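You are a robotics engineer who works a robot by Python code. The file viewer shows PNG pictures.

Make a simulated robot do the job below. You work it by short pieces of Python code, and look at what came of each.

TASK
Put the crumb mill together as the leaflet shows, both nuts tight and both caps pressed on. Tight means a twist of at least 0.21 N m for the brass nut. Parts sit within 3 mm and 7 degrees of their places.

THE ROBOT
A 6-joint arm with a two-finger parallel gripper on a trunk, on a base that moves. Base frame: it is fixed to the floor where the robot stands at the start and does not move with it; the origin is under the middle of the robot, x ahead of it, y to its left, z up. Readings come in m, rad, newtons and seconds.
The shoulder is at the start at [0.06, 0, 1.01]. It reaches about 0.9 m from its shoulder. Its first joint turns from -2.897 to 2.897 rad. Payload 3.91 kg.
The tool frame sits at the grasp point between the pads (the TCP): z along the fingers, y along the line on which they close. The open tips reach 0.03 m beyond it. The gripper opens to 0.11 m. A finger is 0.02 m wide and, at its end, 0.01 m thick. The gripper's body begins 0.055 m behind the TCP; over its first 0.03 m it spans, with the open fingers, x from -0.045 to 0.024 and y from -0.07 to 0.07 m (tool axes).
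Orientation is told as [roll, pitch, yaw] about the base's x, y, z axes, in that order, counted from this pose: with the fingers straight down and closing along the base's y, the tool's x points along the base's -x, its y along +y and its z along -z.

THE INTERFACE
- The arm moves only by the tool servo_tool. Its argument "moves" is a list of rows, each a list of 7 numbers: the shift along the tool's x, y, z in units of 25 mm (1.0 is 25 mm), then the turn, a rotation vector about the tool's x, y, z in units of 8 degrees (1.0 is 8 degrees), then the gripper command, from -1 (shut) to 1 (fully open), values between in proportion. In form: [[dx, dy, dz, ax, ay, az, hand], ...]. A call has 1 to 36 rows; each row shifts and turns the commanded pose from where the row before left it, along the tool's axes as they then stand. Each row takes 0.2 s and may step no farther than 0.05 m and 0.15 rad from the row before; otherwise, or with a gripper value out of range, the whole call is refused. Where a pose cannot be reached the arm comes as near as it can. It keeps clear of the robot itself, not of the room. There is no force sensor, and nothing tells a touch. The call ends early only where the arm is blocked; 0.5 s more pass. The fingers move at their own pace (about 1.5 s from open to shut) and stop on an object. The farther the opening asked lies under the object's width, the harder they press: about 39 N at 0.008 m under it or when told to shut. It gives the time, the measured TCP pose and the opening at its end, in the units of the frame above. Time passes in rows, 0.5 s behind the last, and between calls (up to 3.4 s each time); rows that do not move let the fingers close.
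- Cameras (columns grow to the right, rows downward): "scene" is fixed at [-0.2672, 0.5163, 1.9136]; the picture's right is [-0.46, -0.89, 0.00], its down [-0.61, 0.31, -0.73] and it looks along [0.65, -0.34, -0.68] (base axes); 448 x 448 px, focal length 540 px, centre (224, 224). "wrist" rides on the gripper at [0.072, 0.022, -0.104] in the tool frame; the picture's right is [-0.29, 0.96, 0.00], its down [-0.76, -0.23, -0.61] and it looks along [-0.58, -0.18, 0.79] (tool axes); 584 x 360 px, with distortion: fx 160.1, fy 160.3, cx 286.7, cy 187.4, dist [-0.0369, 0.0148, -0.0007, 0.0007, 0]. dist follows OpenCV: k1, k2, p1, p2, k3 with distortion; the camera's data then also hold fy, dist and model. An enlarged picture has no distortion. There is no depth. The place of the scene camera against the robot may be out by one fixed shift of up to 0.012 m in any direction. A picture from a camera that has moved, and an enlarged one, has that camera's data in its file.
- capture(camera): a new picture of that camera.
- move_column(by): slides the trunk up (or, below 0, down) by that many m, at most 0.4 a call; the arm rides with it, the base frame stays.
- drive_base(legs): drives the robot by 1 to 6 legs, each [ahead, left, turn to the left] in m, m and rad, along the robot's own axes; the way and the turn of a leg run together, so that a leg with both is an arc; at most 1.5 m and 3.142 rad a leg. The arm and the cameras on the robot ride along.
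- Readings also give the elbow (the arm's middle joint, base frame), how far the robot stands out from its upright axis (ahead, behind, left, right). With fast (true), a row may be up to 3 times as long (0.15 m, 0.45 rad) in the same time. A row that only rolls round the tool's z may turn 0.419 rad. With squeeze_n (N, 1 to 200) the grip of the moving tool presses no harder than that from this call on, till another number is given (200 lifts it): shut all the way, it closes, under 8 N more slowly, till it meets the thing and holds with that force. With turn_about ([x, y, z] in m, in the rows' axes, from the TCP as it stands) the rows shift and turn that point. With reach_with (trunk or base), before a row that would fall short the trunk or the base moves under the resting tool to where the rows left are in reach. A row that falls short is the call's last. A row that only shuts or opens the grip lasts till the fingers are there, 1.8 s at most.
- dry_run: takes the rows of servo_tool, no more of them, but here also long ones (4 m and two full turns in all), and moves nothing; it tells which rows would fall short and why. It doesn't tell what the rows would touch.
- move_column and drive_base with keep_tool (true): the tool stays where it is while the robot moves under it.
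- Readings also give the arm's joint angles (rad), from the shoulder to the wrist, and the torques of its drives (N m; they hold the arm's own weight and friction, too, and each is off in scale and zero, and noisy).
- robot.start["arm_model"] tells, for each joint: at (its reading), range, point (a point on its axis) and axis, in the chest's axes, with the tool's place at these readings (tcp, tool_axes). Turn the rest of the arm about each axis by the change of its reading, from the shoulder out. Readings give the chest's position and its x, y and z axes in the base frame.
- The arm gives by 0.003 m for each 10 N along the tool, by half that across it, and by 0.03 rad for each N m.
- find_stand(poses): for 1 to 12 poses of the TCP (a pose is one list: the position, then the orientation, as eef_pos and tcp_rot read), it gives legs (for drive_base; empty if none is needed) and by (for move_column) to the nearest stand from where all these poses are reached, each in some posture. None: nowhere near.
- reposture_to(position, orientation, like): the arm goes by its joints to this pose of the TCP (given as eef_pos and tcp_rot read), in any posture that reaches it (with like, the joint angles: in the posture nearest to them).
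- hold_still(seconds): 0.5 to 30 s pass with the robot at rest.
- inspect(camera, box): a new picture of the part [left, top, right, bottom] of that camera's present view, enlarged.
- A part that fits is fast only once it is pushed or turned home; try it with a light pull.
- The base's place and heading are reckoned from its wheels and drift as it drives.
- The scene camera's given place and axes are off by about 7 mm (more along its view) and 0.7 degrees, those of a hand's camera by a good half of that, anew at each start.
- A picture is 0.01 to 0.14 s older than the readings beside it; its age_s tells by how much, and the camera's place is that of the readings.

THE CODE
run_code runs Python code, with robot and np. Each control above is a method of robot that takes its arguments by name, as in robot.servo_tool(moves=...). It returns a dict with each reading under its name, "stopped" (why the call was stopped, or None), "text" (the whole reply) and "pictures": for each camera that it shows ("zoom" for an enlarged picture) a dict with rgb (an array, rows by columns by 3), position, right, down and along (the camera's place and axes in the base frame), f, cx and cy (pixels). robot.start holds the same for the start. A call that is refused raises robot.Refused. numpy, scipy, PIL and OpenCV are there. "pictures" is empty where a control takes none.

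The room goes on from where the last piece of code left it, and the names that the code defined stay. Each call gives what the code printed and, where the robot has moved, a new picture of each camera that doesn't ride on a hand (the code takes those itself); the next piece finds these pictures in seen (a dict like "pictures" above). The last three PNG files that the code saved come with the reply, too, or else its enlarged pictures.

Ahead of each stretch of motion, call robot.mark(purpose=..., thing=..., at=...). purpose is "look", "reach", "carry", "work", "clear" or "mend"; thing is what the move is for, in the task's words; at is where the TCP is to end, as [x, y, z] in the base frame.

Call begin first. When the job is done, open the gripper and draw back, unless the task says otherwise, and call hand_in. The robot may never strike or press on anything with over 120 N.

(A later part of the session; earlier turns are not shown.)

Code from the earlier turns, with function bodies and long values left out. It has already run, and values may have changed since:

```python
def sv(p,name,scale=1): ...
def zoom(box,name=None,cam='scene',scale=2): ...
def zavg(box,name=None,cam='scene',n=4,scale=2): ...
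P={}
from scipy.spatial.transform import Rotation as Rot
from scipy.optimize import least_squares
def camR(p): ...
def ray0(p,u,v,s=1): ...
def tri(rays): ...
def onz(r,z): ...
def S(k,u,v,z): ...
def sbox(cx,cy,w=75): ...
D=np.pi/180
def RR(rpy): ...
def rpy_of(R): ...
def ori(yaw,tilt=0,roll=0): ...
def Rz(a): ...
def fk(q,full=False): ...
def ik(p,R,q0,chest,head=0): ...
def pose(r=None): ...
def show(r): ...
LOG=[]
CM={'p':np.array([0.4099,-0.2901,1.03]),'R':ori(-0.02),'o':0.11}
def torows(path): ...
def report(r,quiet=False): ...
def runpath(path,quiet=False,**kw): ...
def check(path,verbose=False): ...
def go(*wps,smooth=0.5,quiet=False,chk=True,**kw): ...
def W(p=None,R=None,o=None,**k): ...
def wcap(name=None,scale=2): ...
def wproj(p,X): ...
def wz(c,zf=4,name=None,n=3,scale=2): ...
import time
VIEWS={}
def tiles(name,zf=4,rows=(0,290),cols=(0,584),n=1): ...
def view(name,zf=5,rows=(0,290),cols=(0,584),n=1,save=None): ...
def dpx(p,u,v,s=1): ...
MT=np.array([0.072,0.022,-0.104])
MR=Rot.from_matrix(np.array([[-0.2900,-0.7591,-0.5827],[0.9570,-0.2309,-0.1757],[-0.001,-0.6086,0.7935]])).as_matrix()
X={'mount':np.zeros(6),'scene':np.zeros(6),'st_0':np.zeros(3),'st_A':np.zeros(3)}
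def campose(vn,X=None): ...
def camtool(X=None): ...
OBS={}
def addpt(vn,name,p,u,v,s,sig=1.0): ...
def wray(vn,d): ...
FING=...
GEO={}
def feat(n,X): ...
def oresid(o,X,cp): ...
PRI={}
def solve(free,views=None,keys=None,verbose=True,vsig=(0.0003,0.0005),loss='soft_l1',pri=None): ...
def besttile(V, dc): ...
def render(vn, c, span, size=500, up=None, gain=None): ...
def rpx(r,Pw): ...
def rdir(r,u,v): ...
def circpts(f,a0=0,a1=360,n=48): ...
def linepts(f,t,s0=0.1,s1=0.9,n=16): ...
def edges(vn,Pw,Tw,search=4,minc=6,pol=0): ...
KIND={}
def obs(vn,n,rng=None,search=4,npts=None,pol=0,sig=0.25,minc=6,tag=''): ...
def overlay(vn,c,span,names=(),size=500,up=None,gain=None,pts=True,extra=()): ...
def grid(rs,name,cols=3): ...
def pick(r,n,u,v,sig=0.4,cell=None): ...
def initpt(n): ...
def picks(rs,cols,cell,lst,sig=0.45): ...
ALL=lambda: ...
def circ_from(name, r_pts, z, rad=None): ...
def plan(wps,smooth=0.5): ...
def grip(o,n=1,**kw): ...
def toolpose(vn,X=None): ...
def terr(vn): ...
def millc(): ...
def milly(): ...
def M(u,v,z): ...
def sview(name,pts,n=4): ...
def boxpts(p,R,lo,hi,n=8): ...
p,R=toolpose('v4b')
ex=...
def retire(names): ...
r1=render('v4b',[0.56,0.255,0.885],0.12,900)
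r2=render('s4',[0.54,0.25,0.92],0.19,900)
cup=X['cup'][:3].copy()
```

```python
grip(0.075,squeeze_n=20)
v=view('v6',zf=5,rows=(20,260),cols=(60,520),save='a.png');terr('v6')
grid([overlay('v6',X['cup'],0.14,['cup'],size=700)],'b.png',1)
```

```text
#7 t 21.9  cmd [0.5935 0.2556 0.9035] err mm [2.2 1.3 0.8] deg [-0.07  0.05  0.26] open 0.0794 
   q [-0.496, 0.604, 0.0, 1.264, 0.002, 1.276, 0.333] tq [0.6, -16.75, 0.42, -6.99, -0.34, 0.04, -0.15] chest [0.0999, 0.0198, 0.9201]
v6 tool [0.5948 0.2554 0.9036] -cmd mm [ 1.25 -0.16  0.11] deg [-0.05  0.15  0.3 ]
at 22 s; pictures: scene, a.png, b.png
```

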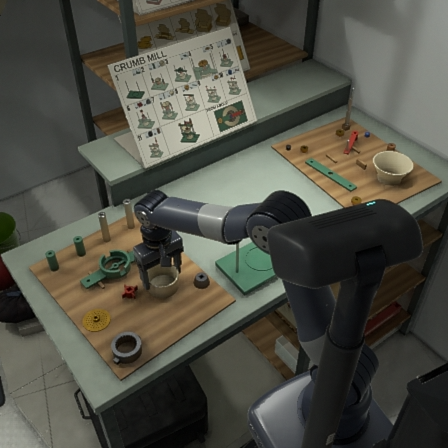

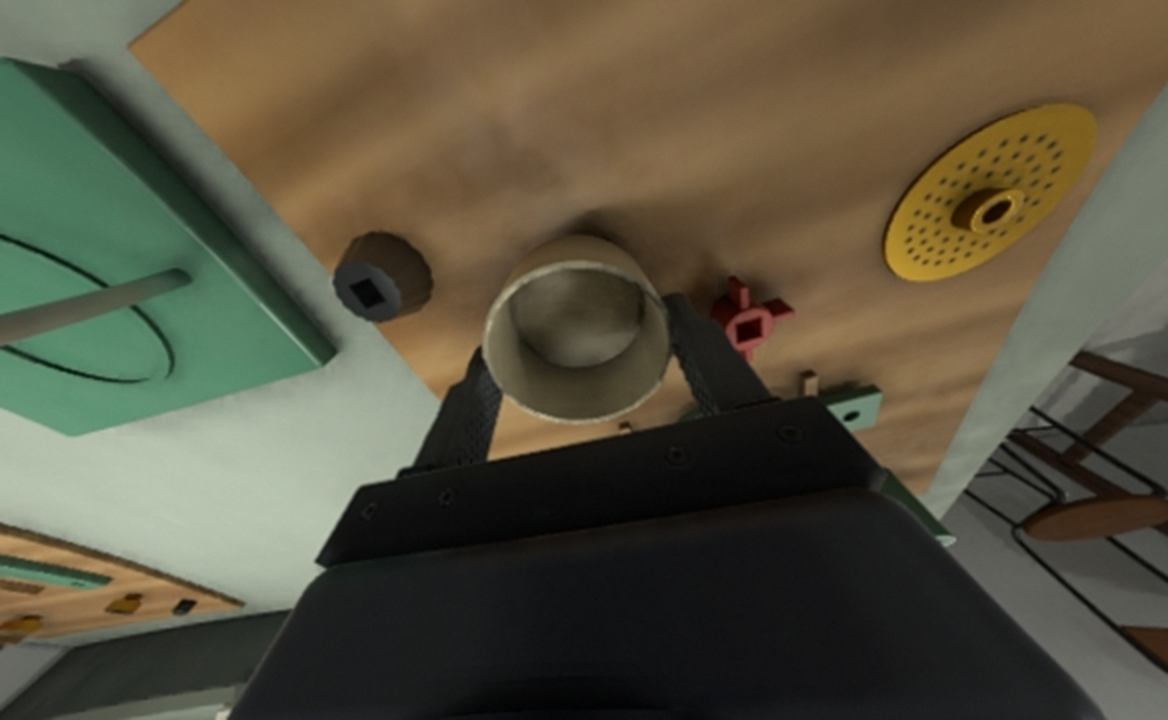

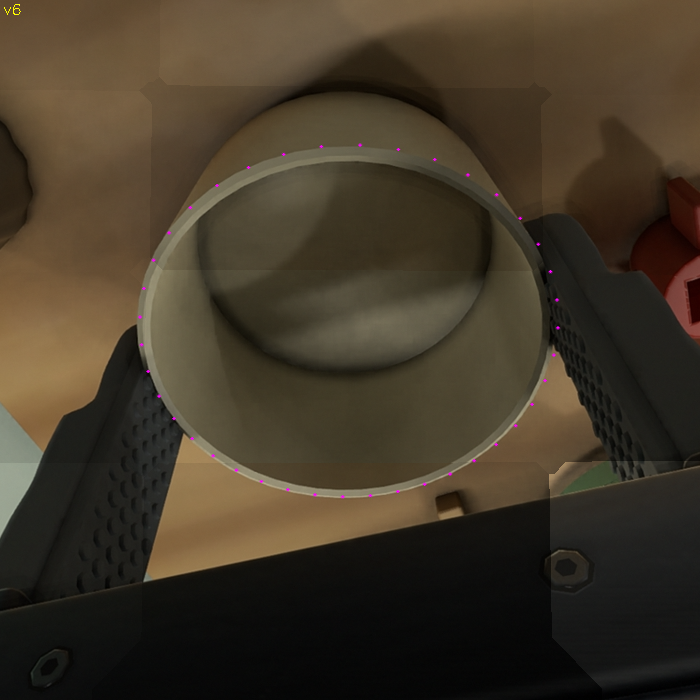

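```python
_campose=campose
def campose(vn,X=None):
    X=X or globals()['X']
    if vn.startswith('h'):
        if vn not in VIEWS: VIEWS[vn]=dict(VIEWS[vn[1:]])
        return camtool(X)
    return _campose(vn,X)
def totool(vn,f):
    p,R=toolpose(vn);return R.T@(np.array(f[:3])-p)
def toworld(vn,f):
    p,R=toolpose(vn);return R@np.array(f[:3])+p
campose('hv6');KIND['Hcup']='circ';X['Hcup']=np.r_[totool('v6',X['cup']),0.04115]
for s in(6,2):
    obs('hv6','Hcup',search=s,pol=0);solve(['Hcup'],views=['hv6'],pri={'r':lambda X:(X['Hcup'][3]-0.04115)/0.00005})
a=overlay('hv6',X['Hcup'],0.12,['Hcup'],size=600)
robot.mark(purpose='carry',thing='cup',at=list(M(0,0,0.917)))
YM=milly()/D
go(W([0.590,0.256,0.95],v=0.12),W(M(-0.085,0.16,0.955),ori(YM)),W(M(-0.095,0.07,0.955)),W(M(-0.075,0.0,0.952)),W(M(0,0,0.945),v=0.1),W(M(0,0,0.932),v=0.06))
v=view('v7',zf=5,rows=(0,270),cols=(0,584),save='a.png');terr('v7');campose('hv7')
grid([a,overlay('hv7',X['Hcup'],0.12,['Hcup'],size=600),overlay('v7',M(0,0,0.88),0.24,['seatI','rodL','rodR','baseNL','baseNR'],size=600)],'b.png',3)
```

```text
Hcup [ 1.04 -0.19 11.83 41.15] +- [0.1  0.05 0.17 0.05]
cost 63.6 n 36 bad: {('hv6', 'Hcup'): 4.3}
Hcup [ 1.08 -0.19 11.73 41.15] +- [0.1  0.04 0.16 0.05]
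cost 12.9 n 34 bad: {('hv6', 'Hcup'): 1.5}
rows 20 ik err 0.0 max dq 0.11 qmin [-0.5   0.04  0.    1.24  0.    1.24 -0.27] qmax [0.11 0.6  0.   1.82 0.   1.35 0.34]
#8 t 26.2  cmd [ 0.5589 -0.0092  0.932 ] err mm [ 2.   1.6 -0.4] deg [-0.04  0.23 -0.  ] open 0.0794 
   q [0.073, 0.339, 0.0, 1.559, 0.0, 1.246, -0.236] tq [0.84, -13.36, 0.31, -6.94, -0.15, -0.04, -0.18] chest [0.0999, 0.0192, 0.9201]
v7 tool [ 0.5605 -0.0096  0.933 ] -cmd mm [ 1.64 -0.41  1.  ] deg [-0.1   0.17  0.08]
at 26 s; pictures: scene, a.png, b.png
```

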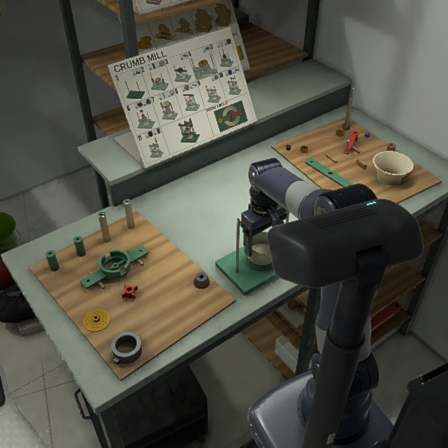

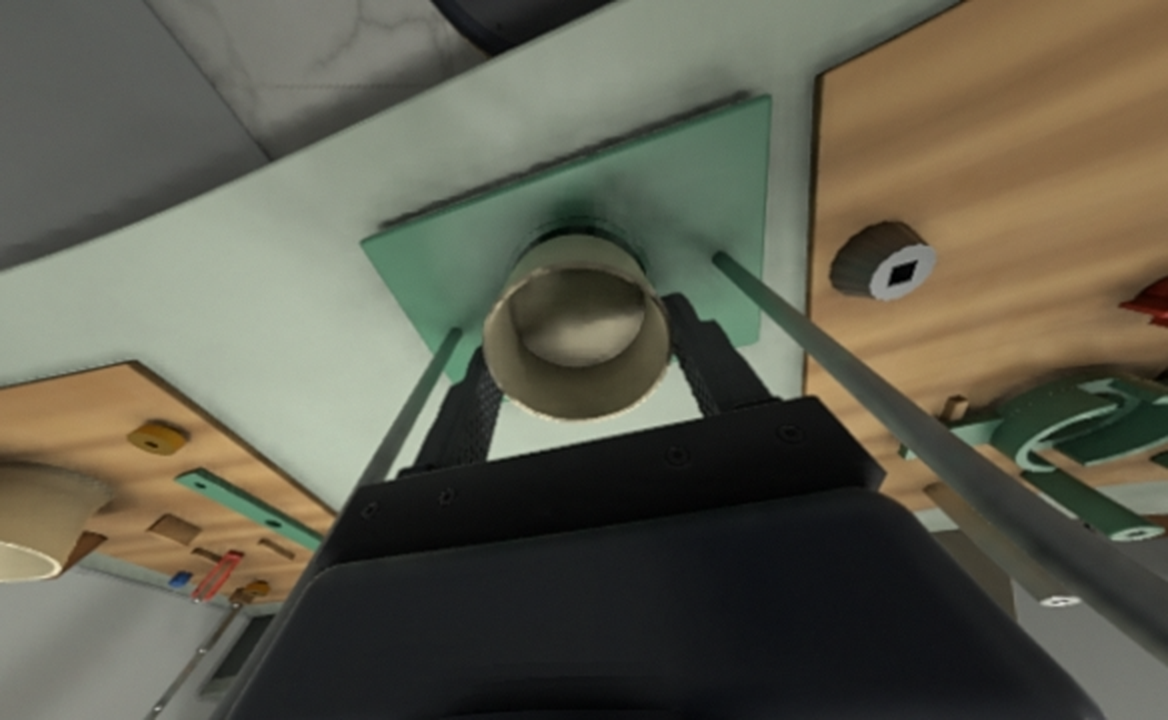

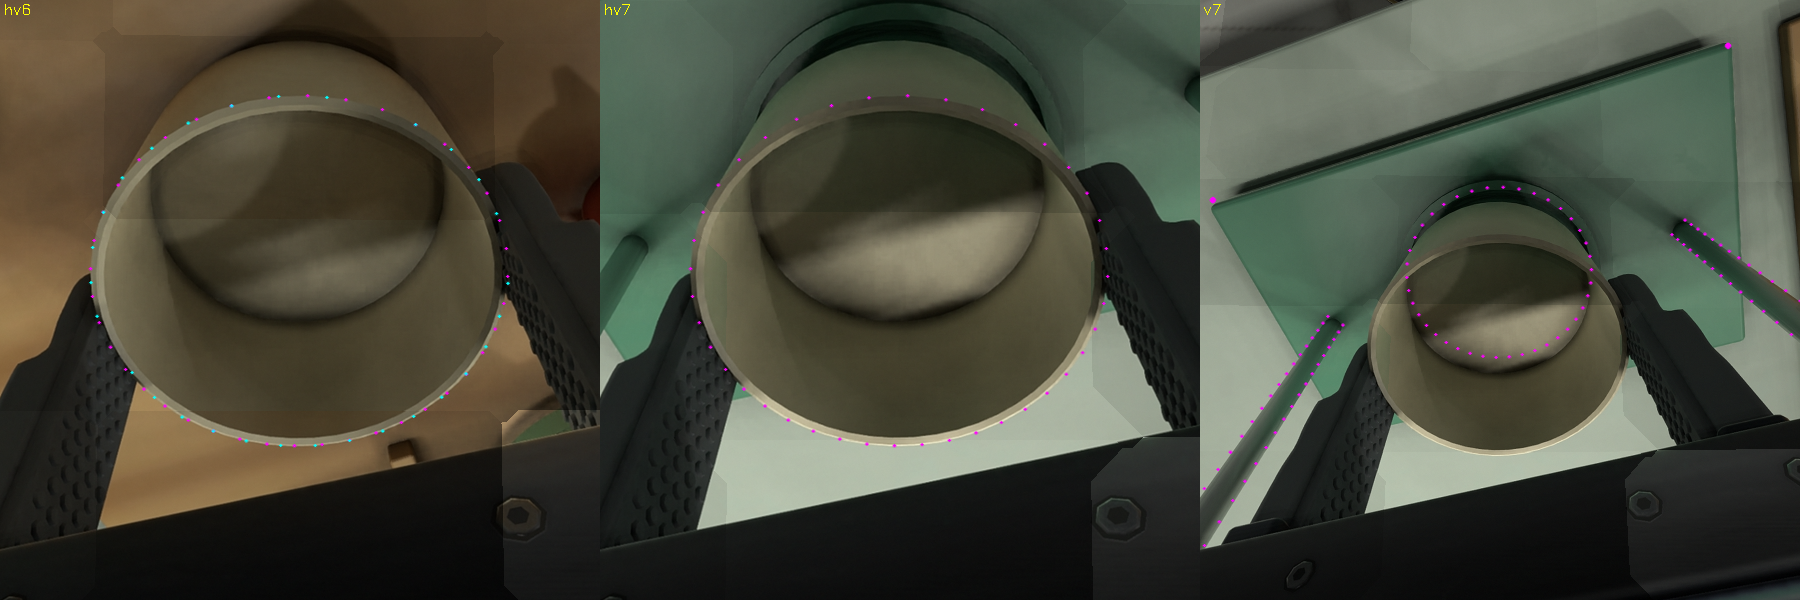

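```python
for j in range(4):
    KIND['coneE%d'%j]='line';GEO['coneE%d'%j]=(lambda j:lambda X:np.r_[X['cone%d'%j],X['cone%d'%((j+1)%4)]])(j)
CONE=[('coneE%d'%j,(0.2,0.8)) for j in range(4)]
VS=(0.0007,0.0008)
def reg(vn,lst,searches=(7,3),verbose=True):
    X.setdefault('vw_'+vn,np.zeros(6))
    for s in searches:
        for it in lst:
            n,rng=it[:2];kw=dict(it[2]) if len(it)>2 else {}
            if n.startswith('rod'): kw.setdefault('sig',0.4)
            if n.startswith('coneE'): kw.setdefault('npts',6)
            obs(vn,n,rng,search=s,**kw)
        solve(['vw_'+vn],views=[vn],pri={},vsig=VS,verbose=verbose and s==searches[-1])
    terr(vn)
reg('v7',[('rodL',(0.1,0.85)),('rodR',(0.1,0.55))]+CONE)
c=toworld('v7',X['Hcup']);d=M(0,0,0)-c;print(c,d)
grid([overlay('v7',M(0,0.03,0.9),0.3,['seatI','rodL','rodR']+[c[0] for c in CONE],size=900)],'b.png',1)
```

```text
vw_v7 [-0.44 -0.07 -1.82 -0.2   0.02 -0.45] +- [0.07 0.09 0.17 0.63 0.57 0.4 ]
cost 6.7 n 89 bad: {}
v7 tool [ 0.5601 -0.0097  0.9312] -cmd mm [ 1.2  -0.54 -0.82] deg [-0.12  0.17  0.05]
[ 0.559  -0.0101  0.9194] [-0.0001  0.0009 -0.9194]
at 26 s; pictures: b.png
```

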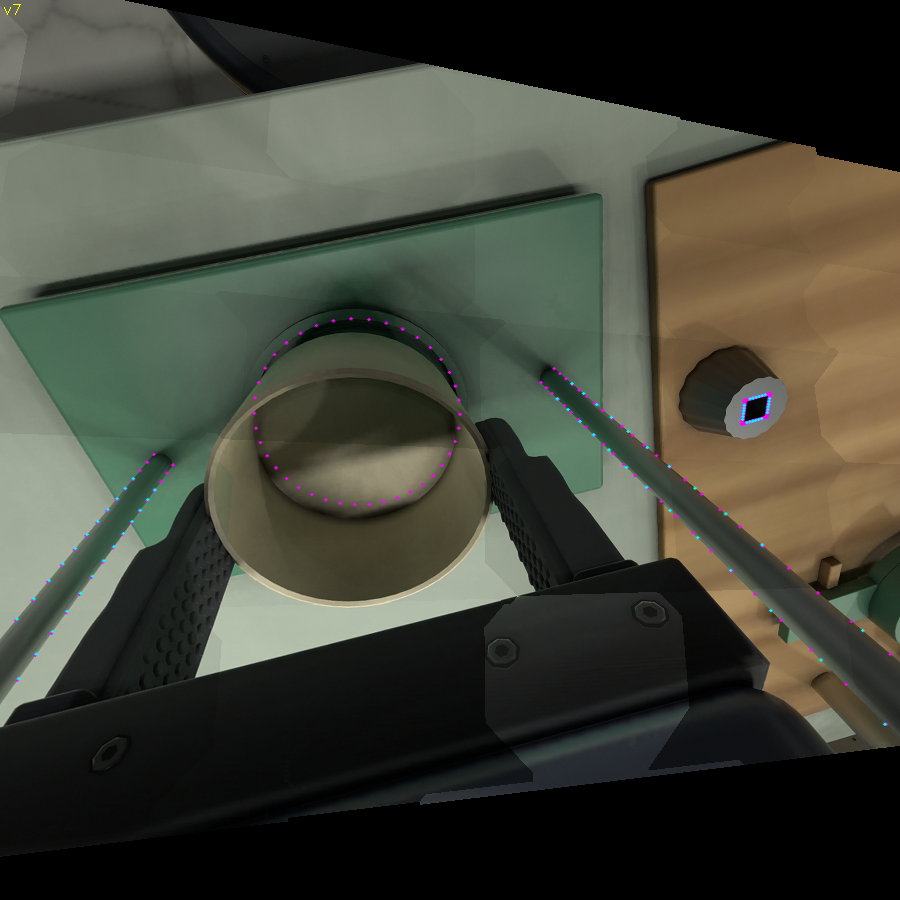

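```python
go(W(CM['p']+[d[0],d[1],-0.004],v=0.03),W(CM['p']+[d[0],d[1],-0.0152],v=0.025),smooth=0.3)
robot.mark(purpose='clear',thing='cup',at=list(M(0,0,0.955)))
go(W(o=0.096,T=0.4),W(CM['p']+[0,0,0.036],v=0.1),smooth=0.3)
v=view('v8',zf=5,rows=(0,270),cols=(0,584),save='a.png')
reg('v8',[('rodL',(0.1,0.85)),('rodR',(0.1,0.55))]+CONE)
X['cup']=np.r_[M(0,0,0.9045),0.04115]
for s in(6,2): obs('v8','cup',search=s);solve(['cup'],views=['v8'],pri={'r':lambda X:(X['cup'][3]-0.04115)/0.00005})
print(X['cup'][:3]-M(0,0,0.858))
grid([overlay('v8',M(0,0,0.88),0.16,['seatI','cup'],size=700)],'b.png',1)
```

```text
rows 5 ik err 0.0 max dq 0.01 qmin [ 0.07  0.34  0.    1.57  0.    1.2  -0.23] qmax [ 0.07  0.35  0.    1.59  0.    1.24 -0.23]
#9 t 27.5  cmd [ 0.5587 -0.0083  0.9168] err mm [ 1.8  0.7 -0.4] deg [-0.04  0.23 -0.  ] open 0.0794 
   q [0.07, 0.356, 0.0, 1.585, 0.0, 1.203, -0.234] tq [0.13, -13.54, 0.29, -6.79, -0.31, -0.04, -0.09] chest [0.0999, 0.0192, 0.9201]
rows 6 ik err 0.0 max dq 0.04 qmin [ 0.07  0.31  0.    1.52  0.    1.2  -0.23] qmax [ 0.07  0.35  0.    1.59  0.    1.3  -0.23]
#10 t 29.3  cmd [ 0.5587 -0.0083  0.9528] err mm [ 0.6 -0.9  1.2] deg [-0.04  0.23 -0.  ] open 0.0962 
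   q [0.072, 0.316, 0.0, 1.52, -0.002, 1.309, -0.236] tq [0.52, -12.73, 0.62, -7.5, -0.17, 0.12, -0.19] chest [0.0998, 0.0192, 0.9201]
vw_v8 [ 0.63 -0.11 -0.18 -0.03 -0.48  0.07] +- [0.09 0.11 0.18 0.61 0.62 0.41]
cost 8.0 n 92 bad: {}
v8 tool [ 0.5597 -0.0095  0.9527] -cmd mm [ 0.92 -1.18 -0.13] deg [-0.14  0.21  0.02]
cup [558.86  -9.27 903.24  41.15] +- [0.12 0.05 0.21 0.05]
cost 88.5 n 117 bad: {('v8', 'cup'): 5.5}
cup [558.73  -9.23 903.43  41.15] +- [0.11 0.03 0.21 0.05]
cost 9.8 n 116 bad: {}
[-0.0001 -0.      0.0454]
at 29 s; pictures: scene, a.png, b.png
```

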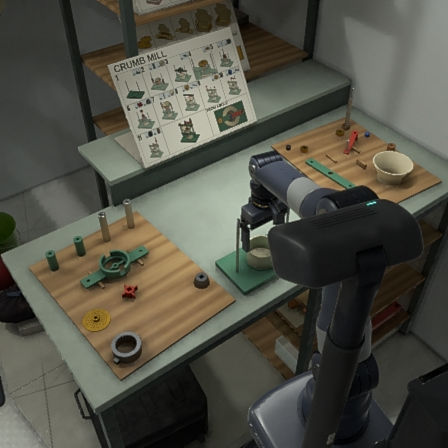

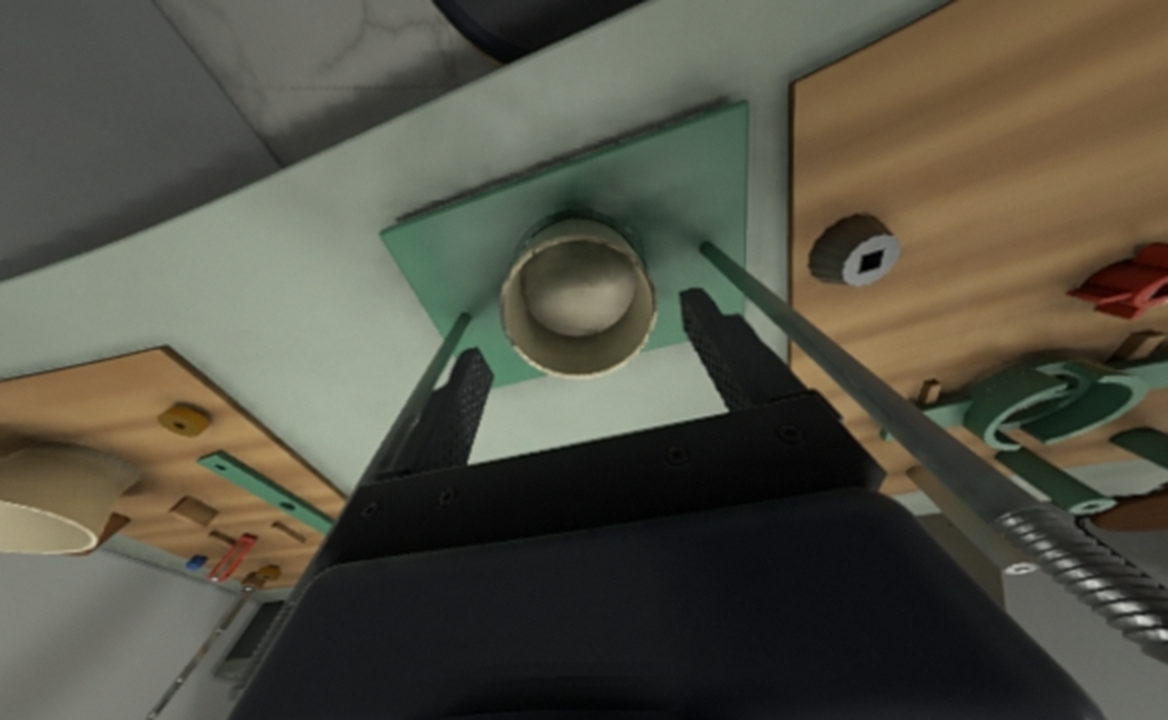

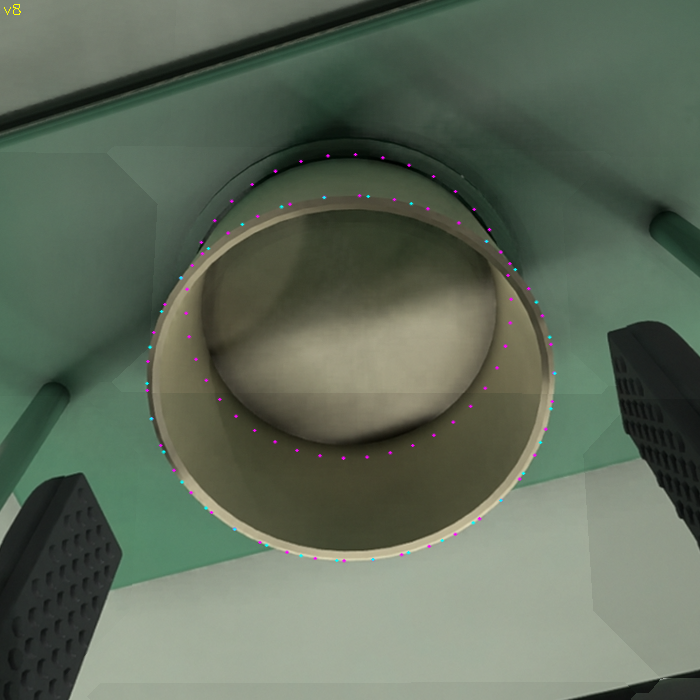

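```python
def tcp_for(G,R,off): return np.array(G,float)-R@np.array(off,float)
ZB=X['bdNR'][2];print(ZB)
Rg=ori(24,42);G=np.r_[X['gr1'][:2],ZB+0.038];pg=tcp_for(G,Rg,[0,0,0.012]);print(pg)
robot.mark(purpose='reach',thing='green spacer',at=list(pg))
pre=pg-Rg[:,2]*0.045
go(W(M(-0.085,0.0,0.962),v=0.14),W(M(-0.095,0.14,0.972),ori(12,8),o=0.055),W(M(0.02,0.29,0.985),ori(20,30)),W(pre-Rg[:,2]*0.04,Rg),W(pre,v=0.1))
v=view('v9',zf=5,rows=(0,270),cols=(0,584),save='a.png');terr('v9')
rs=[overlay('v9',X[n],0.05,[n],size=400,gain=1.3) for n in('gr1','gr2','tube1','tube2','brL','brR')];grid(rs,'b.png',3)
```

```text
0.8448928001599774
[0.7926 0.4086 0.8918]
rows 24 ik err 0.0 max dq 0.12 qmin [-0.67 -0.04  0.    0.93 -0.23  0.63 -0.27] qmax [0.11 0.86 0.   1.85 0.01 1.3  0.43]
#11 t 35.1  cmd [0.7651 0.3964 0.9253] err mm [-0.1  1.2  0.7] deg [ 0.08  0.04 -0.09] open 0.0549 
   q [-0.588, 0.853, 0.0, 0.937, -0.194, 0.63, 0.286] tq [0.04, -22.73, 0.33, -8.59, -0.43, -0.58, -0.09] chest [0.1014, 0.0211, 0.9203]
v9 tool [0.7655 0.3959 0.926 ] -cmd mm [ 0.38 -0.51  0.73] deg [-0.01  0.05 -0.17]
at 35 s; pictures: scene, a.png, b.png
```

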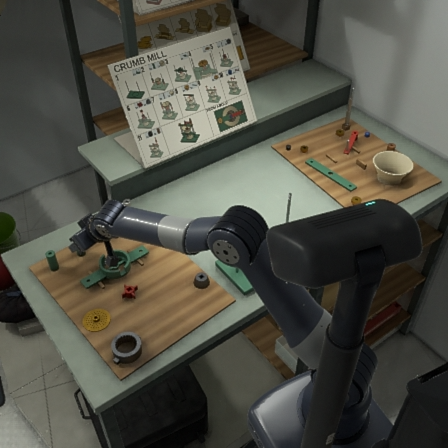

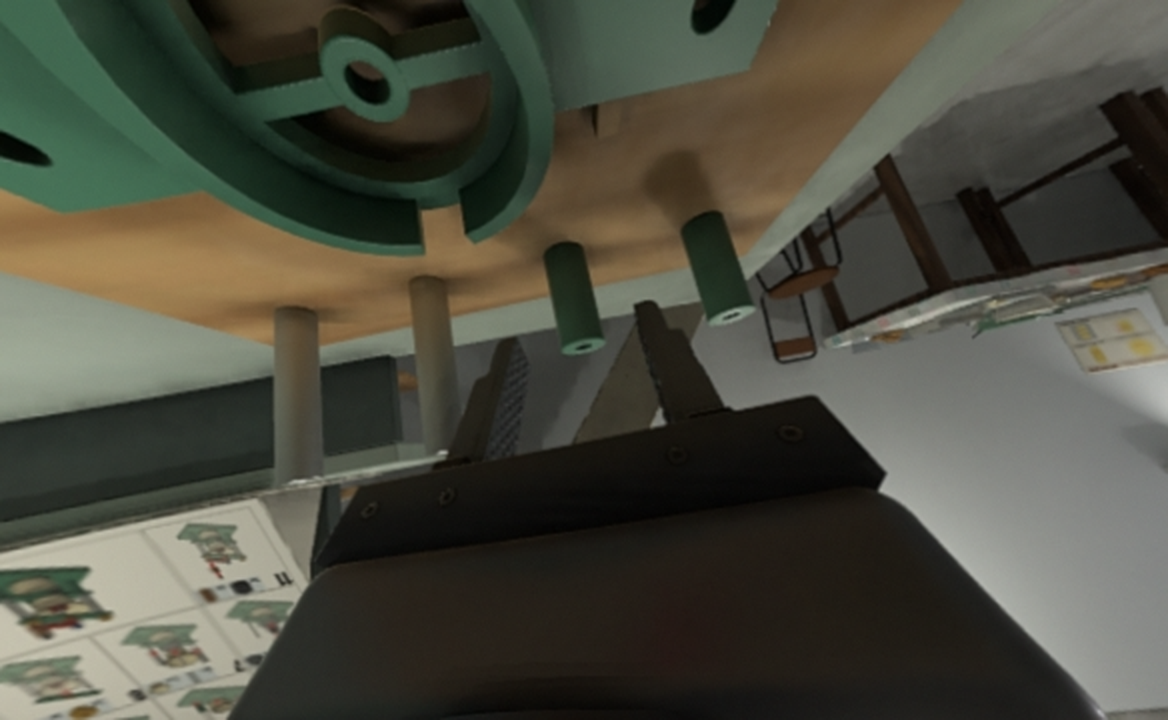

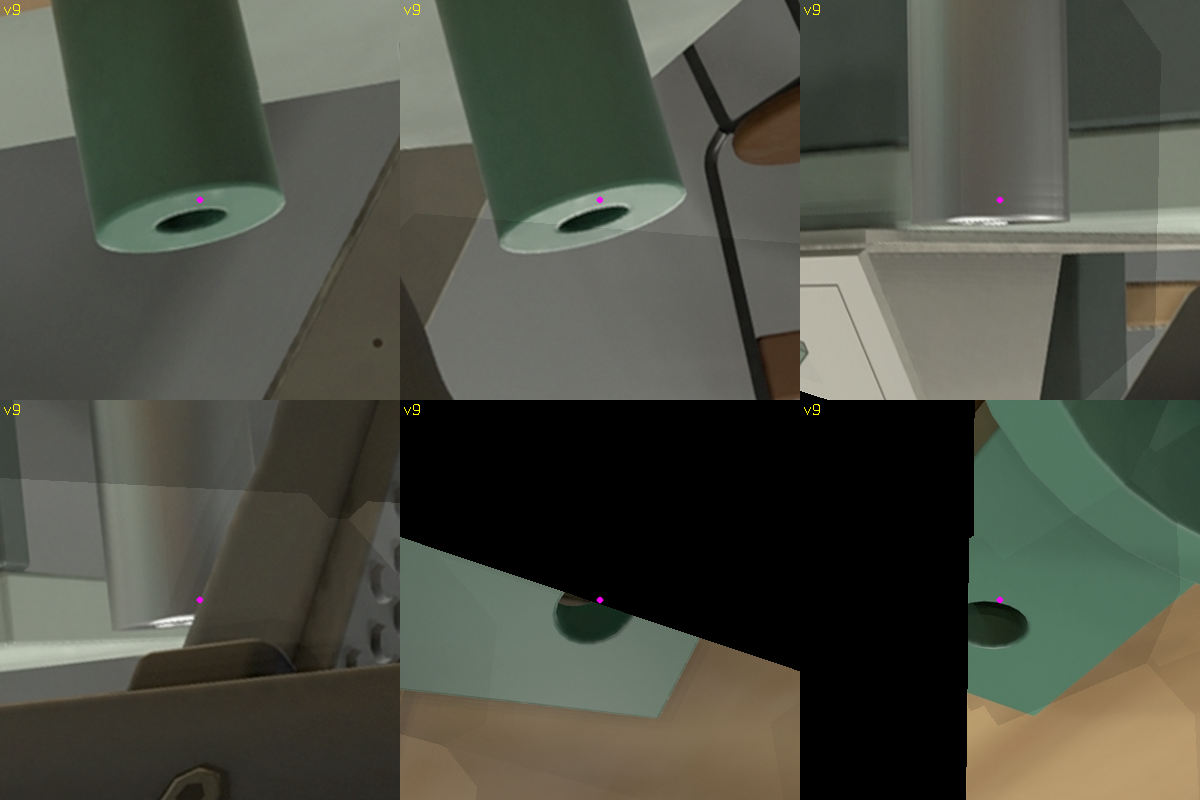

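```python
class Rec(dict):
    def __getitem__(s,k): s.used.add(k);return dict.__getitem__(s,k)
X['cmdoff_A']=np.zeros(3)
def blocks(free,views,keys,vsig,pri):
    B={}
    for k,o in OBS.items():
        if (views is None or o[0] in views) and (keys is None or k in keys): B[k]=(lambda o:lambda Y:oresid(o,Y,campose(o[0],Y)))(o)
    if 'mount' in free:
        B['mount']=lambda Y:Y['mount']/np.r_[[0.004]*3,[0.007]*3]
        def ff(Y):
            t,R=camtool(Y)
            return np.concatenate([np.cross(R@d,(lambda e:e/np.linalg.norm(e))(np.array([sx*Y['fing'][0],y,Y['fing'][1]])-t))/0.003 for d,sx,y in FING]+[(Y['fing']-[0.0095,0.0295])/[0.001,0.0015]])
        B['fing']=ff
    if 'scene' in free: B['scene']=lambda Y:Y['scene']/0.012
    for f in free:
        if f.startswith('st_'): B[f]=(lambda f:lambda Y:Y[f]/[0.02,0.02,0.03])(f)
        if f.startswith('cmdoff'): B[f]=(lambda f:lambda Y:Y[f]/0.002)(f)
        if f.startswith('vw_'):
            def vp(Y,f=f):
                V=VIEWS[f[3:]];c=Y[f];out=[c/np.r_[[vsig[0]]*3,[vsig[1]]*3]]
                if 'r' in V:
                    Rc=Rot.from_rotvec(c[3:]).as_matrix()@camR(V['raw']);Rt=Rc@MR.T;pt=V['raw']['position']+c[:3]-Rt@MT
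                    out+=[(pt-V['r']['eef_pos'])/0.001,Rot.from_matrix(Rt@RR(V['r']['tcp_rot']).T).as_rotvec()/0.0015]
                    if not V.get('contact') and 'cmdoff_'+V['stand'] in Y: out.append((pt-V['p']-Y['cmdoff_'+V['stand']])/0.0009)
                return np.concatenate(out)
            B[f]=vp
    for k,fn in (PRI if pri is None else pri).items(): B[k]=(lambda fn:lambda Y:np.atleast_1d(fn(Y)))(fn)
    return B
def solve(free,views=None,keys=None,verbose=True,vsig=(0.0008,0.0009),loss='soft_l1',pri=None,show=None):
    free=[f for f in free if f in X];sz=[len(X[f]) for f in free];x0=np.concatenate([X[f] for f in free]);off=dict(zip(free,np.r_[0,np.cumsum(sz)]))
    B=blocks(free,views,keys,vsig,pri);Y=Rec(X);dep={};ro={};n=0
    for k,fn in list(B.items()):
        Y.used=set();r=fn(Y);dep[k]=[f for f in free if f in Y.used]
        if not dep[k]: del B[k];continue
        ro[k]=(n,n+len(r));n+=len(r)
    def unpack(x):
        Y=dict(X)
        for f,s in zip(free,sz): Y[f]=x[off[f]:off[f]+s].copy()
        return Y
    def res(x):
        Y=unpack(x);return np.concatenate([fn(Y) for fn in B.values()]+[(x-x0)/0.3])
    def jac(x):
        Y=unpack(x);J=np.zeros((n+len(x),len(x)));J[n:]=np.eye(len(x))/0.3
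        for k,fn in B.items():
            r0=fn(Y)
            for f in dep[k]:
                for i in range(len(Y[f])):
                    o=Y[f][i];Y[f][i]=o+1e-7;J[ro[k][0]:ro[k][1],off[f]+i]=(fn(Y)-r0)/1e-7;Y[f][i]=o
        return J
    s=least_squares(res,x0,jac,loss=loss,x_scale=1e-3,max_nfev=40,ftol=1e-6)
    X.update(unpack(s.x));sd=np.sqrt(np.diag(np.linalg.pinv(s.jac.T@s.jac)))
    parts={k:s.fun[a:b] for k,(a,b) in ro.items()}
    if verbose:
        for f,m in zip(free,sz):
            if show is None or f in show: print(f,(X[f]*1000).round(2),'+-',(sd[off[f]:off[f]+m]*1000).round(2))
        print('cost',round(s.cost,1),'n',n,'bad:',{k:round(float(np.sqrt(np.mean(v**2))),1) for k,v in parts.items() if np.sqrt(np.mean(v**2))>1.4})
    return parts
VS=(0.0008,0.0009)
picks(rs,3,400,[('gr1',191,220),('gr2',594,218),('tube1',989,220),('tube2',165,624)],sig=1.0)
# spacers, tubes as cylinders and bridge holes as circles
X['grr']=np.array([0.012,0.0045]);X['tur']=np.array([0.01]);X['brr']=np.array([0.0047])
for n in('gr1','gr2'):
    KIND[n+'S']='line';GEO[n+'S']=(lambda n:lambda X:np.r_[X[n][:2],0.845,X[n],X['grr'][0]])(n)
    KIND[n+'H']='circ';GEO[n+'H']=(lambda n:lambda X:np.r_[X[n],X['grr'][1]])(n)
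for n in('tube1','tube2'): KIND[n+'S']='line';GEO[n+'S']=(lambda n:lambda X:np.r_[X[n][:2],0.845,X[n],X['tur']])(n)
for n in('brL','brR'): KIND[n+'H']='circ';GEO[n+'H']=(lambda n:lambda X:np.r_[X[n],X['brr']])(n)
X['vw_v9']=np.zeros(6)
ALL=lambda:[k for k in X if k!='st_A' and not k.startswith('H')]
t=time.time();_=solve(ALL(),show=['mount','vw_v9']);print(time.time()-t)
for s in(6,2.5):
    for n in('gr1','gr2'):
        obs('v9',n+'S',(0.15,0.85),search=s,sig=0.4);obs('s0',n+'S',(0.2,0.8),search=min(s,3),sig=0.4);obs('s0',n+'H',search=2,npts=16,sig=0.35)
    obs('v9','tube1S',(0.1,0.9),search=s,sig=0.4);obs('v9','tube2S',(0.1,0.6),search=s,sig=0.4)
    obs('v9','brLH',(-30,100),search=s*2,npts=16,sig=0.5);obs('v9','brRH',search=s*2,npts=24,sig=0.5)
    for vn,n in(('s0','brLH'),('s0','brRH'),('v2','brLH'),('v1','brRH')): obs(vn,n,search=2,npts=16,sig=0.35)
    _=solve(ALL(),verbose=s<3,show=['mount','vw_v9','grr','tur','brr','fing','gr1','gr2','rodLtip','rodRtip','bdNR','brL','brR','cmdoff_A','cup','seat'])
print(camtool())
for v in('v1','v2','v3','v7','v8','v9'):terr(v)
rs=[overlay('v9',X[n],0.06,[m for m in (n+'S',n+'H') if m in KIND],size=400,gain=1.3) for n in('gr1','gr2','tube1','tube2','brL','brR')];grid(rs,'b.png',3)
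```

```text
mount [-3.2  -3.52 -1.4   1.62  2.13  0.29] +- [0.13 0.09 0.08 0.53 0.93 0.99]
vw_v9 [-0.11  0.8  -0.81  0.25  0.04  0.4 ] +- [0.49 0.61 0.47 0.83 0.77 0.9 ]
cost 75.5 n 1067 bad: {('hv6', 'Hcup'): 1.5, ('v9', 'tube2'): 6.4}
6.19220495223999
mount [-3.18 -3.55 -1.4   1.46  1.97  0.77] +- [0.12 0.08 0.08 0.52 0.86 0.88]
rodRtip [ 571.6   -87.56 1044.46] +- [0.43 0.41 0.42]
bdNR [474.89 109.8  846.63] +- [0.57 0.59 0.95]
gr2 [779.45 488.41 903.11] +- [0.65 0.66 0.53]
rodLtip [ 545.88   70.27 1044.54] +- [0.34 0.35 0.41]
brR [723.43 267.85 862.95] +- [0.49 0.45 0.53]
gr1 [799.59 410.9  903.05] +- [0.65 0.59 0.54]
brL [683.71 422.83 862.72] +- [0.54 0.56 0.53]
fing [ 9.59 28.81] +- [0.3  0.47]
cup [558.45  -8.65 905.01  40.95] +- [131.95  12.34 259.84  70.15]
seat [861.86  40.43] +- [0.54 0.1 ]
cmdoff_A [ 0.79 -0.05 -0.1 ] +- [0.51 0.5  0.53]
grr [11.87  4.38] +- [0.03 0.05]
tur [9.98] +- [0.03]
brr [4.85] +- [0.04]
vw_v9 [-0.36  0.47 -1.36  0.44 -0.78  1.3 ] +- [0.49 0.54 0.47 0.77 0.93 0.84]
cost 107.0 n 1362 bad: {('hv6', 'Hcup'): 1.5, ('v9', 'tube2'): 8.1}
(array([ 0.0764,  0.02  , -0.103 ]), array([[-0.2895, -0.7598, -0.5822],
       [ 0.9572, -0.2318, -0.1735],
       [-0.0031, -0.6074,  0.7944]]))
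v1 tool [ 0.5011 -0.1402  1.1397] -cmd mm [ 1.1  -0.18 -0.33] deg [-0.09  0.27  0.12]
v2 tool [0.5255 0.07   1.1351] -cmd mm [0.45 0.04 0.11] deg [ 0.01 -0.1   0.09]
v3 tool [0.5358 0.2506 0.9594] -cmd mm [ 0.93  0.26 -0.58] deg [-0.08  0.07  0.21]
v7 tool [ 0.5602 -0.0092  0.9321] -cmd mm [1.28 0.01 0.14] deg [-0.1   0.19  0.04]
v8 tool [ 0.5597 -0.009   0.9535] -cmd mm [ 0.98 -0.67  0.7 ] deg [-0.1   0.2   0.01]
v9 tool [0.7651 0.3965 0.9247] -cmd mm [ 0.    0.14 -0.52] deg [ 0.01  0.   -0.1 ]
at 35 s; pictures: b.png
```

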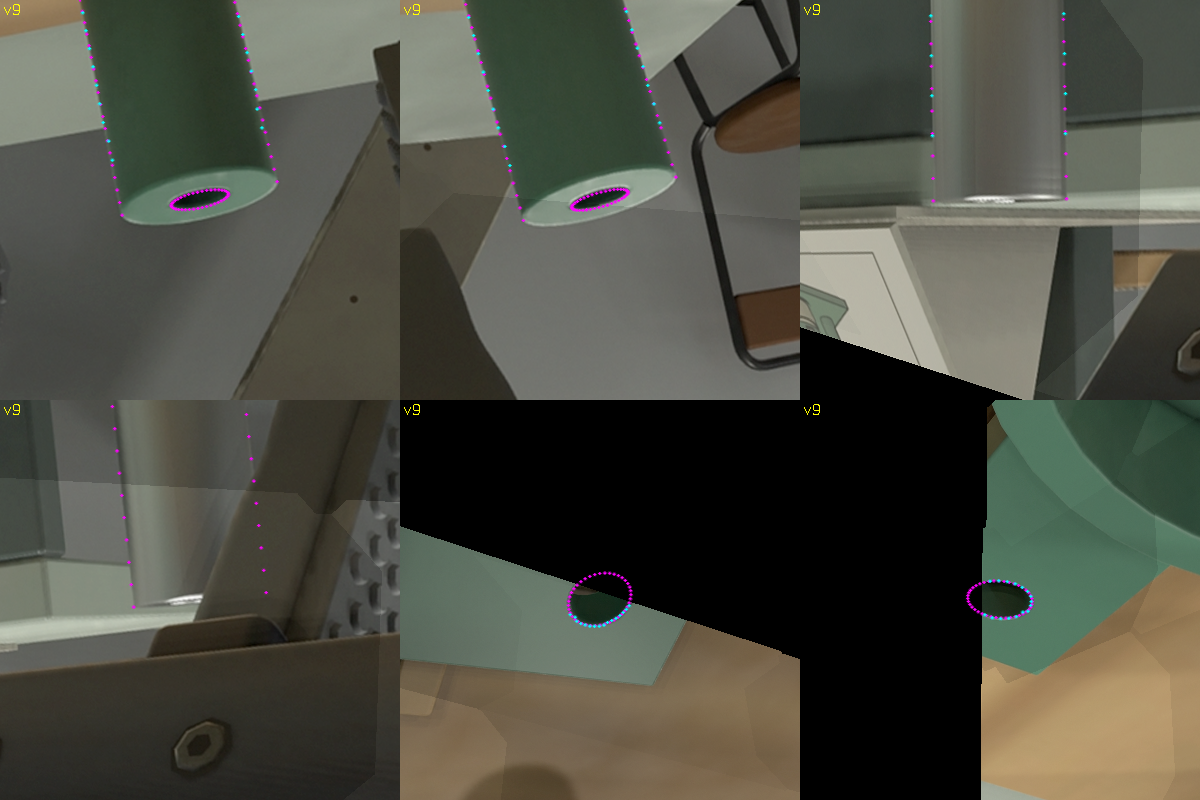

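```python
del OBS[('v9','tube2')]
PRI['cupr']=lambda X:(X['cup'][3]-X['cup_old0'][3])/0.0001
def gsolve(show=(),verbose=True):
    return solve(ALL(),views=[v for v in VIEWS if not v.startswith('h')],show=list(show),verbose=verbose)
_=gsolve(['mount','vw_v9','grr','tur','brr','fing','gr1','gr2','rodLtip','rodRtip','bdNR','brL','brR','cmdoff_A','cup','seat']);print(camtool())
for v in('v1','v2','v3','v7','v8','v9'):terr(v)
ZB=X['bdNR'][2]
G=np.r_[X['gr1'][:2],ZB+0.038];pg=tcp_for(G,Rg,[0,0,0.012])-(toolpose('v9')[0]-CM['p']);print(pg)
```

```text
mount [-3.24 -3.1  -2.52  1.28  2.09  0.66] +- [0.29 0.7  0.82 0.54 0.9  0.92]
rodRtip [ 571.09  -87.49 1045.61] +- [0.63 0.5  1.06]
bdNR [474.41 109.74 847.92] +- [0.71 0.65 1.43]
gr2 [778.7  488.14 904.36] +- [0.83 0.74 1.17]
rodLtip [ 545.35   70.25 1045.69] +- [0.56 0.45 1.06]
brR [722.75 267.72 864.22] +- [0.69 0.54 1.19]
gr1 [798.84 410.68 904.31] +- [0.83 0.67 1.18]
brL [683.04 422.58 863.99] +- [0.72 0.66 1.19]
fing [ 9.65 27.98] +- [0.32 1.14]
cup [558.07  -8.63 905.98  41.  ] +- [0.61 0.46 1.22 0.12]
seat [863.14  40.4 ] +- [1.19 0.1 ]
cmdoff_A [ 0.74 -0.05 -0.03] +- [0.5  0.51 0.51]
grr [11.86  4.37] +- [0.03 0.05]
tur [9.97] +- [0.03]
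brr [4.85] +- [0.04]
vw_v9 [-0.07  0.63 -0.8   0.57 -0.74  1.38] +- [0.53 0.58 0.56 0.8  0.92 0.85]
cost 79.4 n 1331 bad: {}
(array([ 0.0768,  0.0201, -0.1041]), array([[-0.2894, -0.7597, -0.5823],
       [ 0.9572, -0.2317, -0.1734],
       [-0.0031, -0.6076,  0.7942]]))
v1 tool [ 0.5012 -0.1402  1.1396] -cmd mm [ 1.21 -0.23 -0.36] deg [-0.09  0.27  0.12]
v2 tool [0.5255 0.0701 1.135 ] -cmd mm [0.45 0.05 0.03] deg [ 0.01 -0.1   0.09]
v3 tool [0.5356 0.2504 0.9594] -cmd mm [ 0.74  0.12 -0.62] deg [-0.09  0.08  0.21]
v7 tool [ 0.56   -0.0092  0.9321] -cmd mm [1.12 0.03 0.12] deg [-0.1   0.19  0.04]
v8 tool [ 0.5596 -0.0089  0.9535] -cmd mm [ 0.81 -0.65  0.67] deg [-0.1   0.21  0.02]
v9 tool [0.7654 0.3967 0.9253] -cmd mm [0.3  0.31 0.03] deg [ 0.02  0.   -0.1 ]
[0.7912 0.4071 0.8948]
at 35 s; pictures: none, as the robot has not moved
```

```python
go(W(pg,v=0.07))
grip(0.016,squeeze_n=30)
v=view('v10',zf=6,rows=(90,260),cols=(200,400),save='a.png');terr('v10')
grid([overlay('v10',X['gr1']-[0,0,0.028],0.09,['gr1S','gr1H'],size=700,gain=1.4)],'b.png',1)
```

```text
rows 6 ik err 0.0 max dq 0.03 qmin [-0.59  0.86  0.    0.83 -0.19  0.62  0.27] qmax [-0.58  0.97  0.    0.94 -0.18  0.63  0.28]
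#12 t 36.6  cmd [0.7912 0.4071 0.8948] err mm [ 1.1  1.1 -0.7] deg [ 0.08  0.04 -0.09] open 0.0549 
   q [-0.579, 0.967, 0.0, 0.826, -0.183, 0.628, 0.271] tq [0.34, -24.59, 0.39, -7.92, -0.35, -0.78, -0.09] chest [0.1015, 0.0212, 0.9203]
#13 t 38.4  cmd [0.7912 0.4071 0.8948] err mm [ 1.1  0.9 -0.8] deg [-0.09 -0.22 -0.09] open 0.0228 
   q [-0.581, 0.965, 0.0, 0.829, -0.192, 0.625, 0.276] tq [0.8, -24.56, 0.46, -8.29, -0.41, -0.65, -0.14] chest [0.1015, 0.0213, 0.9203]
v10 tool [0.7909 0.4066 0.8943] -cmd mm [-0.36 -0.54 -0.5 ] deg [-0.19 -0.2  -0.1 ]
at 38 s; pictures: scene, a.png, b.png
```

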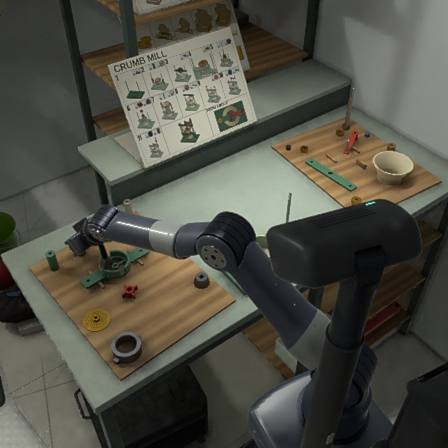

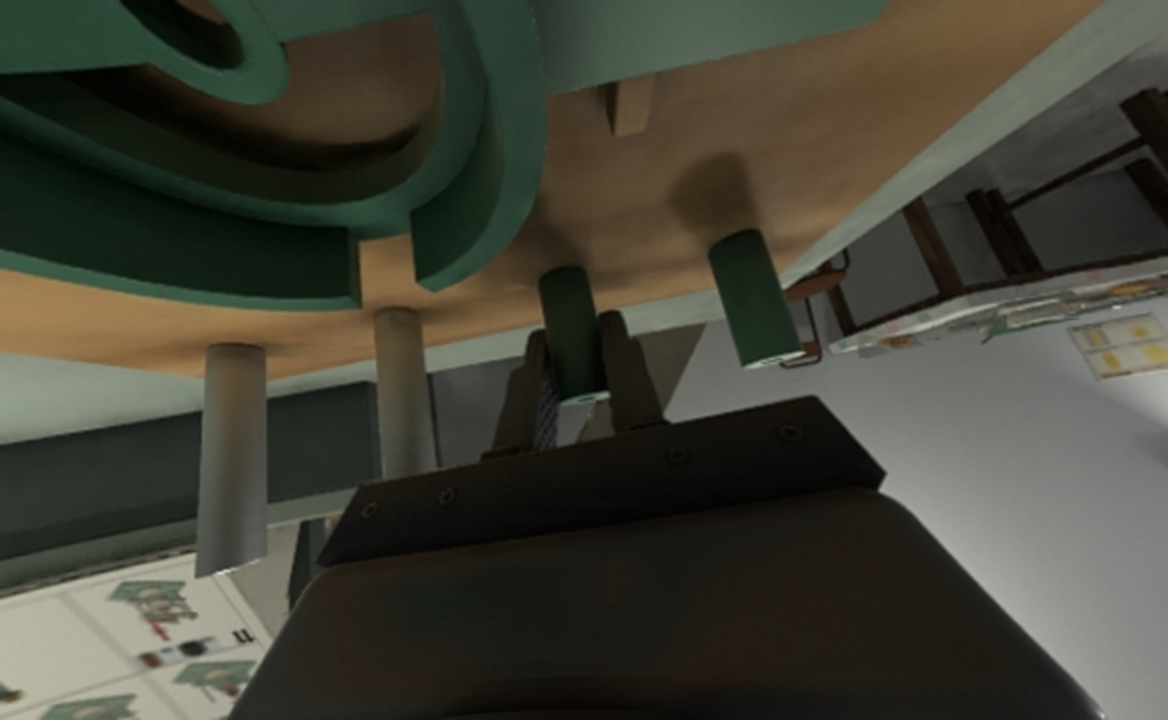

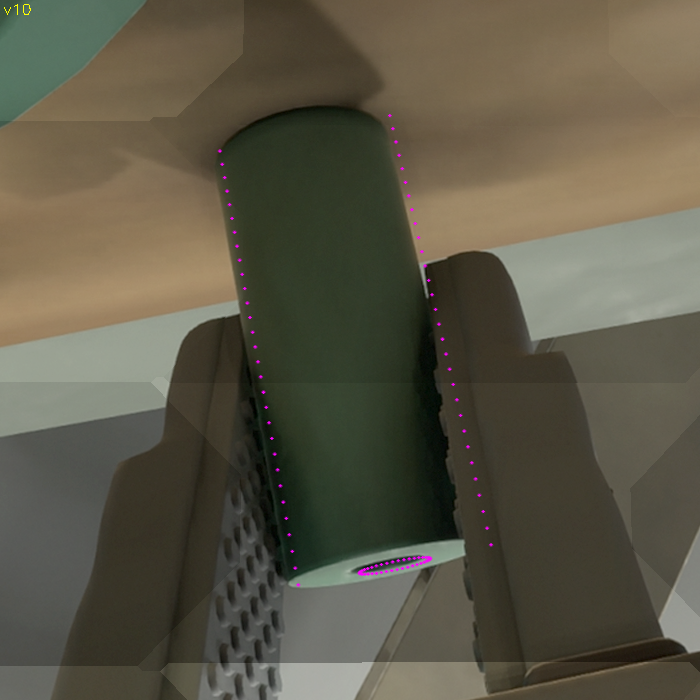

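```python
def heldcyl(vn,name,bot,axis,L,r,srng=(0.05,0.3),top_hole=None,prior=(0.0008,0.0003,0.0008),asig=0.01,searches=(8,3),extra=()):
    # cylinder in the tool frame: X[name]=[bottom xyz, two small tilts]
    h='h'+vn;campose(h);axis=np.array(axis)/np.linalg.norm(axis);e1=np.cross([0,1,0],axis);e1/=np.linalg.norm(e1);e2=np.cross(axis,e1)
    X[name]=np.r_[bot,0,0];b0=np.array(bot)
    ax=lambda X:(lambda a:a/np.linalg.norm(a))(axis+X[name][3]*e1+X[name][4]*e2)
    GEO[name+'A']=ax
    KIND[name+'S']='line';GEO[name+'S']=lambda X:np.r_[X[name][:3],X[name][:3]+L*ax(X),r]
    KIND[name+'B']='circ';GEO[name+'B']=lambda X:np.r_[X[name][:3],r,ax(X)]
    KIND[name+'T']='circ';GEO[name+'T']=lambda X:np.r_[X[name][:3]+L*ax(X),top_hole or r,ax(X)]
    for k in [k for k,o in OBS.items() if o[2].startswith(name)]: del OBS[k]
    for s in searches:
        for i,rg in enumerate(srng if isinstance(srng,list) else [srng]): obs(h,name+'S',rg,search=s,sig=0.4,tag=str(i))
        if top_hole: obs(h,name+'T',search=min(s,4),npts=20,sig=0.5)
        for e in extra: obs(h,name+e[0],e[1],search=s,npts=16,sig=0.6)
        solve([name],views=[h],pri={'p':lambda X:np.r_[(X[name][:3]-b0)/prior,X[name][3:]/asig]},verbose=s==searches[-1])
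    return X[name][:3].copy(),ax(X)
b0=totool('v10',np.r_[X['gr1'][:2],X['gr1'][2]-0.056]);print(b0);b0[1]=0;a0=toolpose('v10')[1].T@[0,0,1]
hb,ha=heldcyl('v10','Hsp',b0,a0,0.056,X['grr'][0],(0.05,0.33),X['grr'][1]);print(hb,ha,a0)
a=overlay('hv10',hb+0.028*ha,0.09,['HspS','HspT','HspB'],size=600,gain=1.4)
Rp=ori(-5,42);tip=X['rodRtip'].copy();pp=tcp_for(tip+[0,0,0.008],Rp,hb)-X['cmdoff_A'];print(pp)
robot.mark(purpose='carry',thing='green spacer',at=list(pp-[0,0,0.19]))
go(W(pg+[-0.004,0,0.05],v=0.12),W([0.70,0.28,1.10],ori(18,42)),W([0.62,0.10,1.135],ori(6,42)),W(pp+[0,0,0.025],Rp),W(pp,v=0.06))
v=view('v11',zf=6,rows=(0,260),cols=(130,584),save='a.png');terr('v11');campose('hv11')
grid([a,overlay('hv11',hb+0.028*ha,0.09,['HspS','HspT','HspB'],size=600,gain=1.4),overlay('v11',tip,0.05,['rodR','tipR'],size=600)],'b.png',3)
```

```text
[0.0242 0.0007 0.0401]
Hsp [25.47 -0.03 39.13 -7.6   3.49] +- [0.2  0.06 0.2  6.77 2.34]
cost 4.7 n 52 bad: {}
[ 0.0255 -0.      0.0391] [-0.6648 -0.001  -0.747 ] [-0.6704 -0.0045 -0.742 ]
[ 0.5631 -0.0868  1.0998]
rows 24 ik err 0.0 max dq 0.1 qmin [-0.58 -0.07  0.    0.81 -0.18  0.63 -0.34] qmax [0.35 0.96 0.   1.64 0.23 0.93 0.27]
#14 t 44.1  cmd [ 0.5631 -0.0868  1.0998] err mm [ 1.4 -0.1 -1.1] deg [ 0.25 -0.08  0.13] open 0.0228 
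   q [0.344, -0.061, 0.0, 1.63, 0.229, 0.867, -0.34] tq [0.25, -7.37, 0.14, -8.32, -0.07, -0.8, -0.1] chest [0.1, 0.0191, 0.9201]
v11 tool [ 0.5637 -0.0875  1.0997] -cmd mm [ 0.56 -0.67 -0.07] deg [ 0.2  -0.1   0.04]
at 44 s; pictures: scene, a.png, b.png
```

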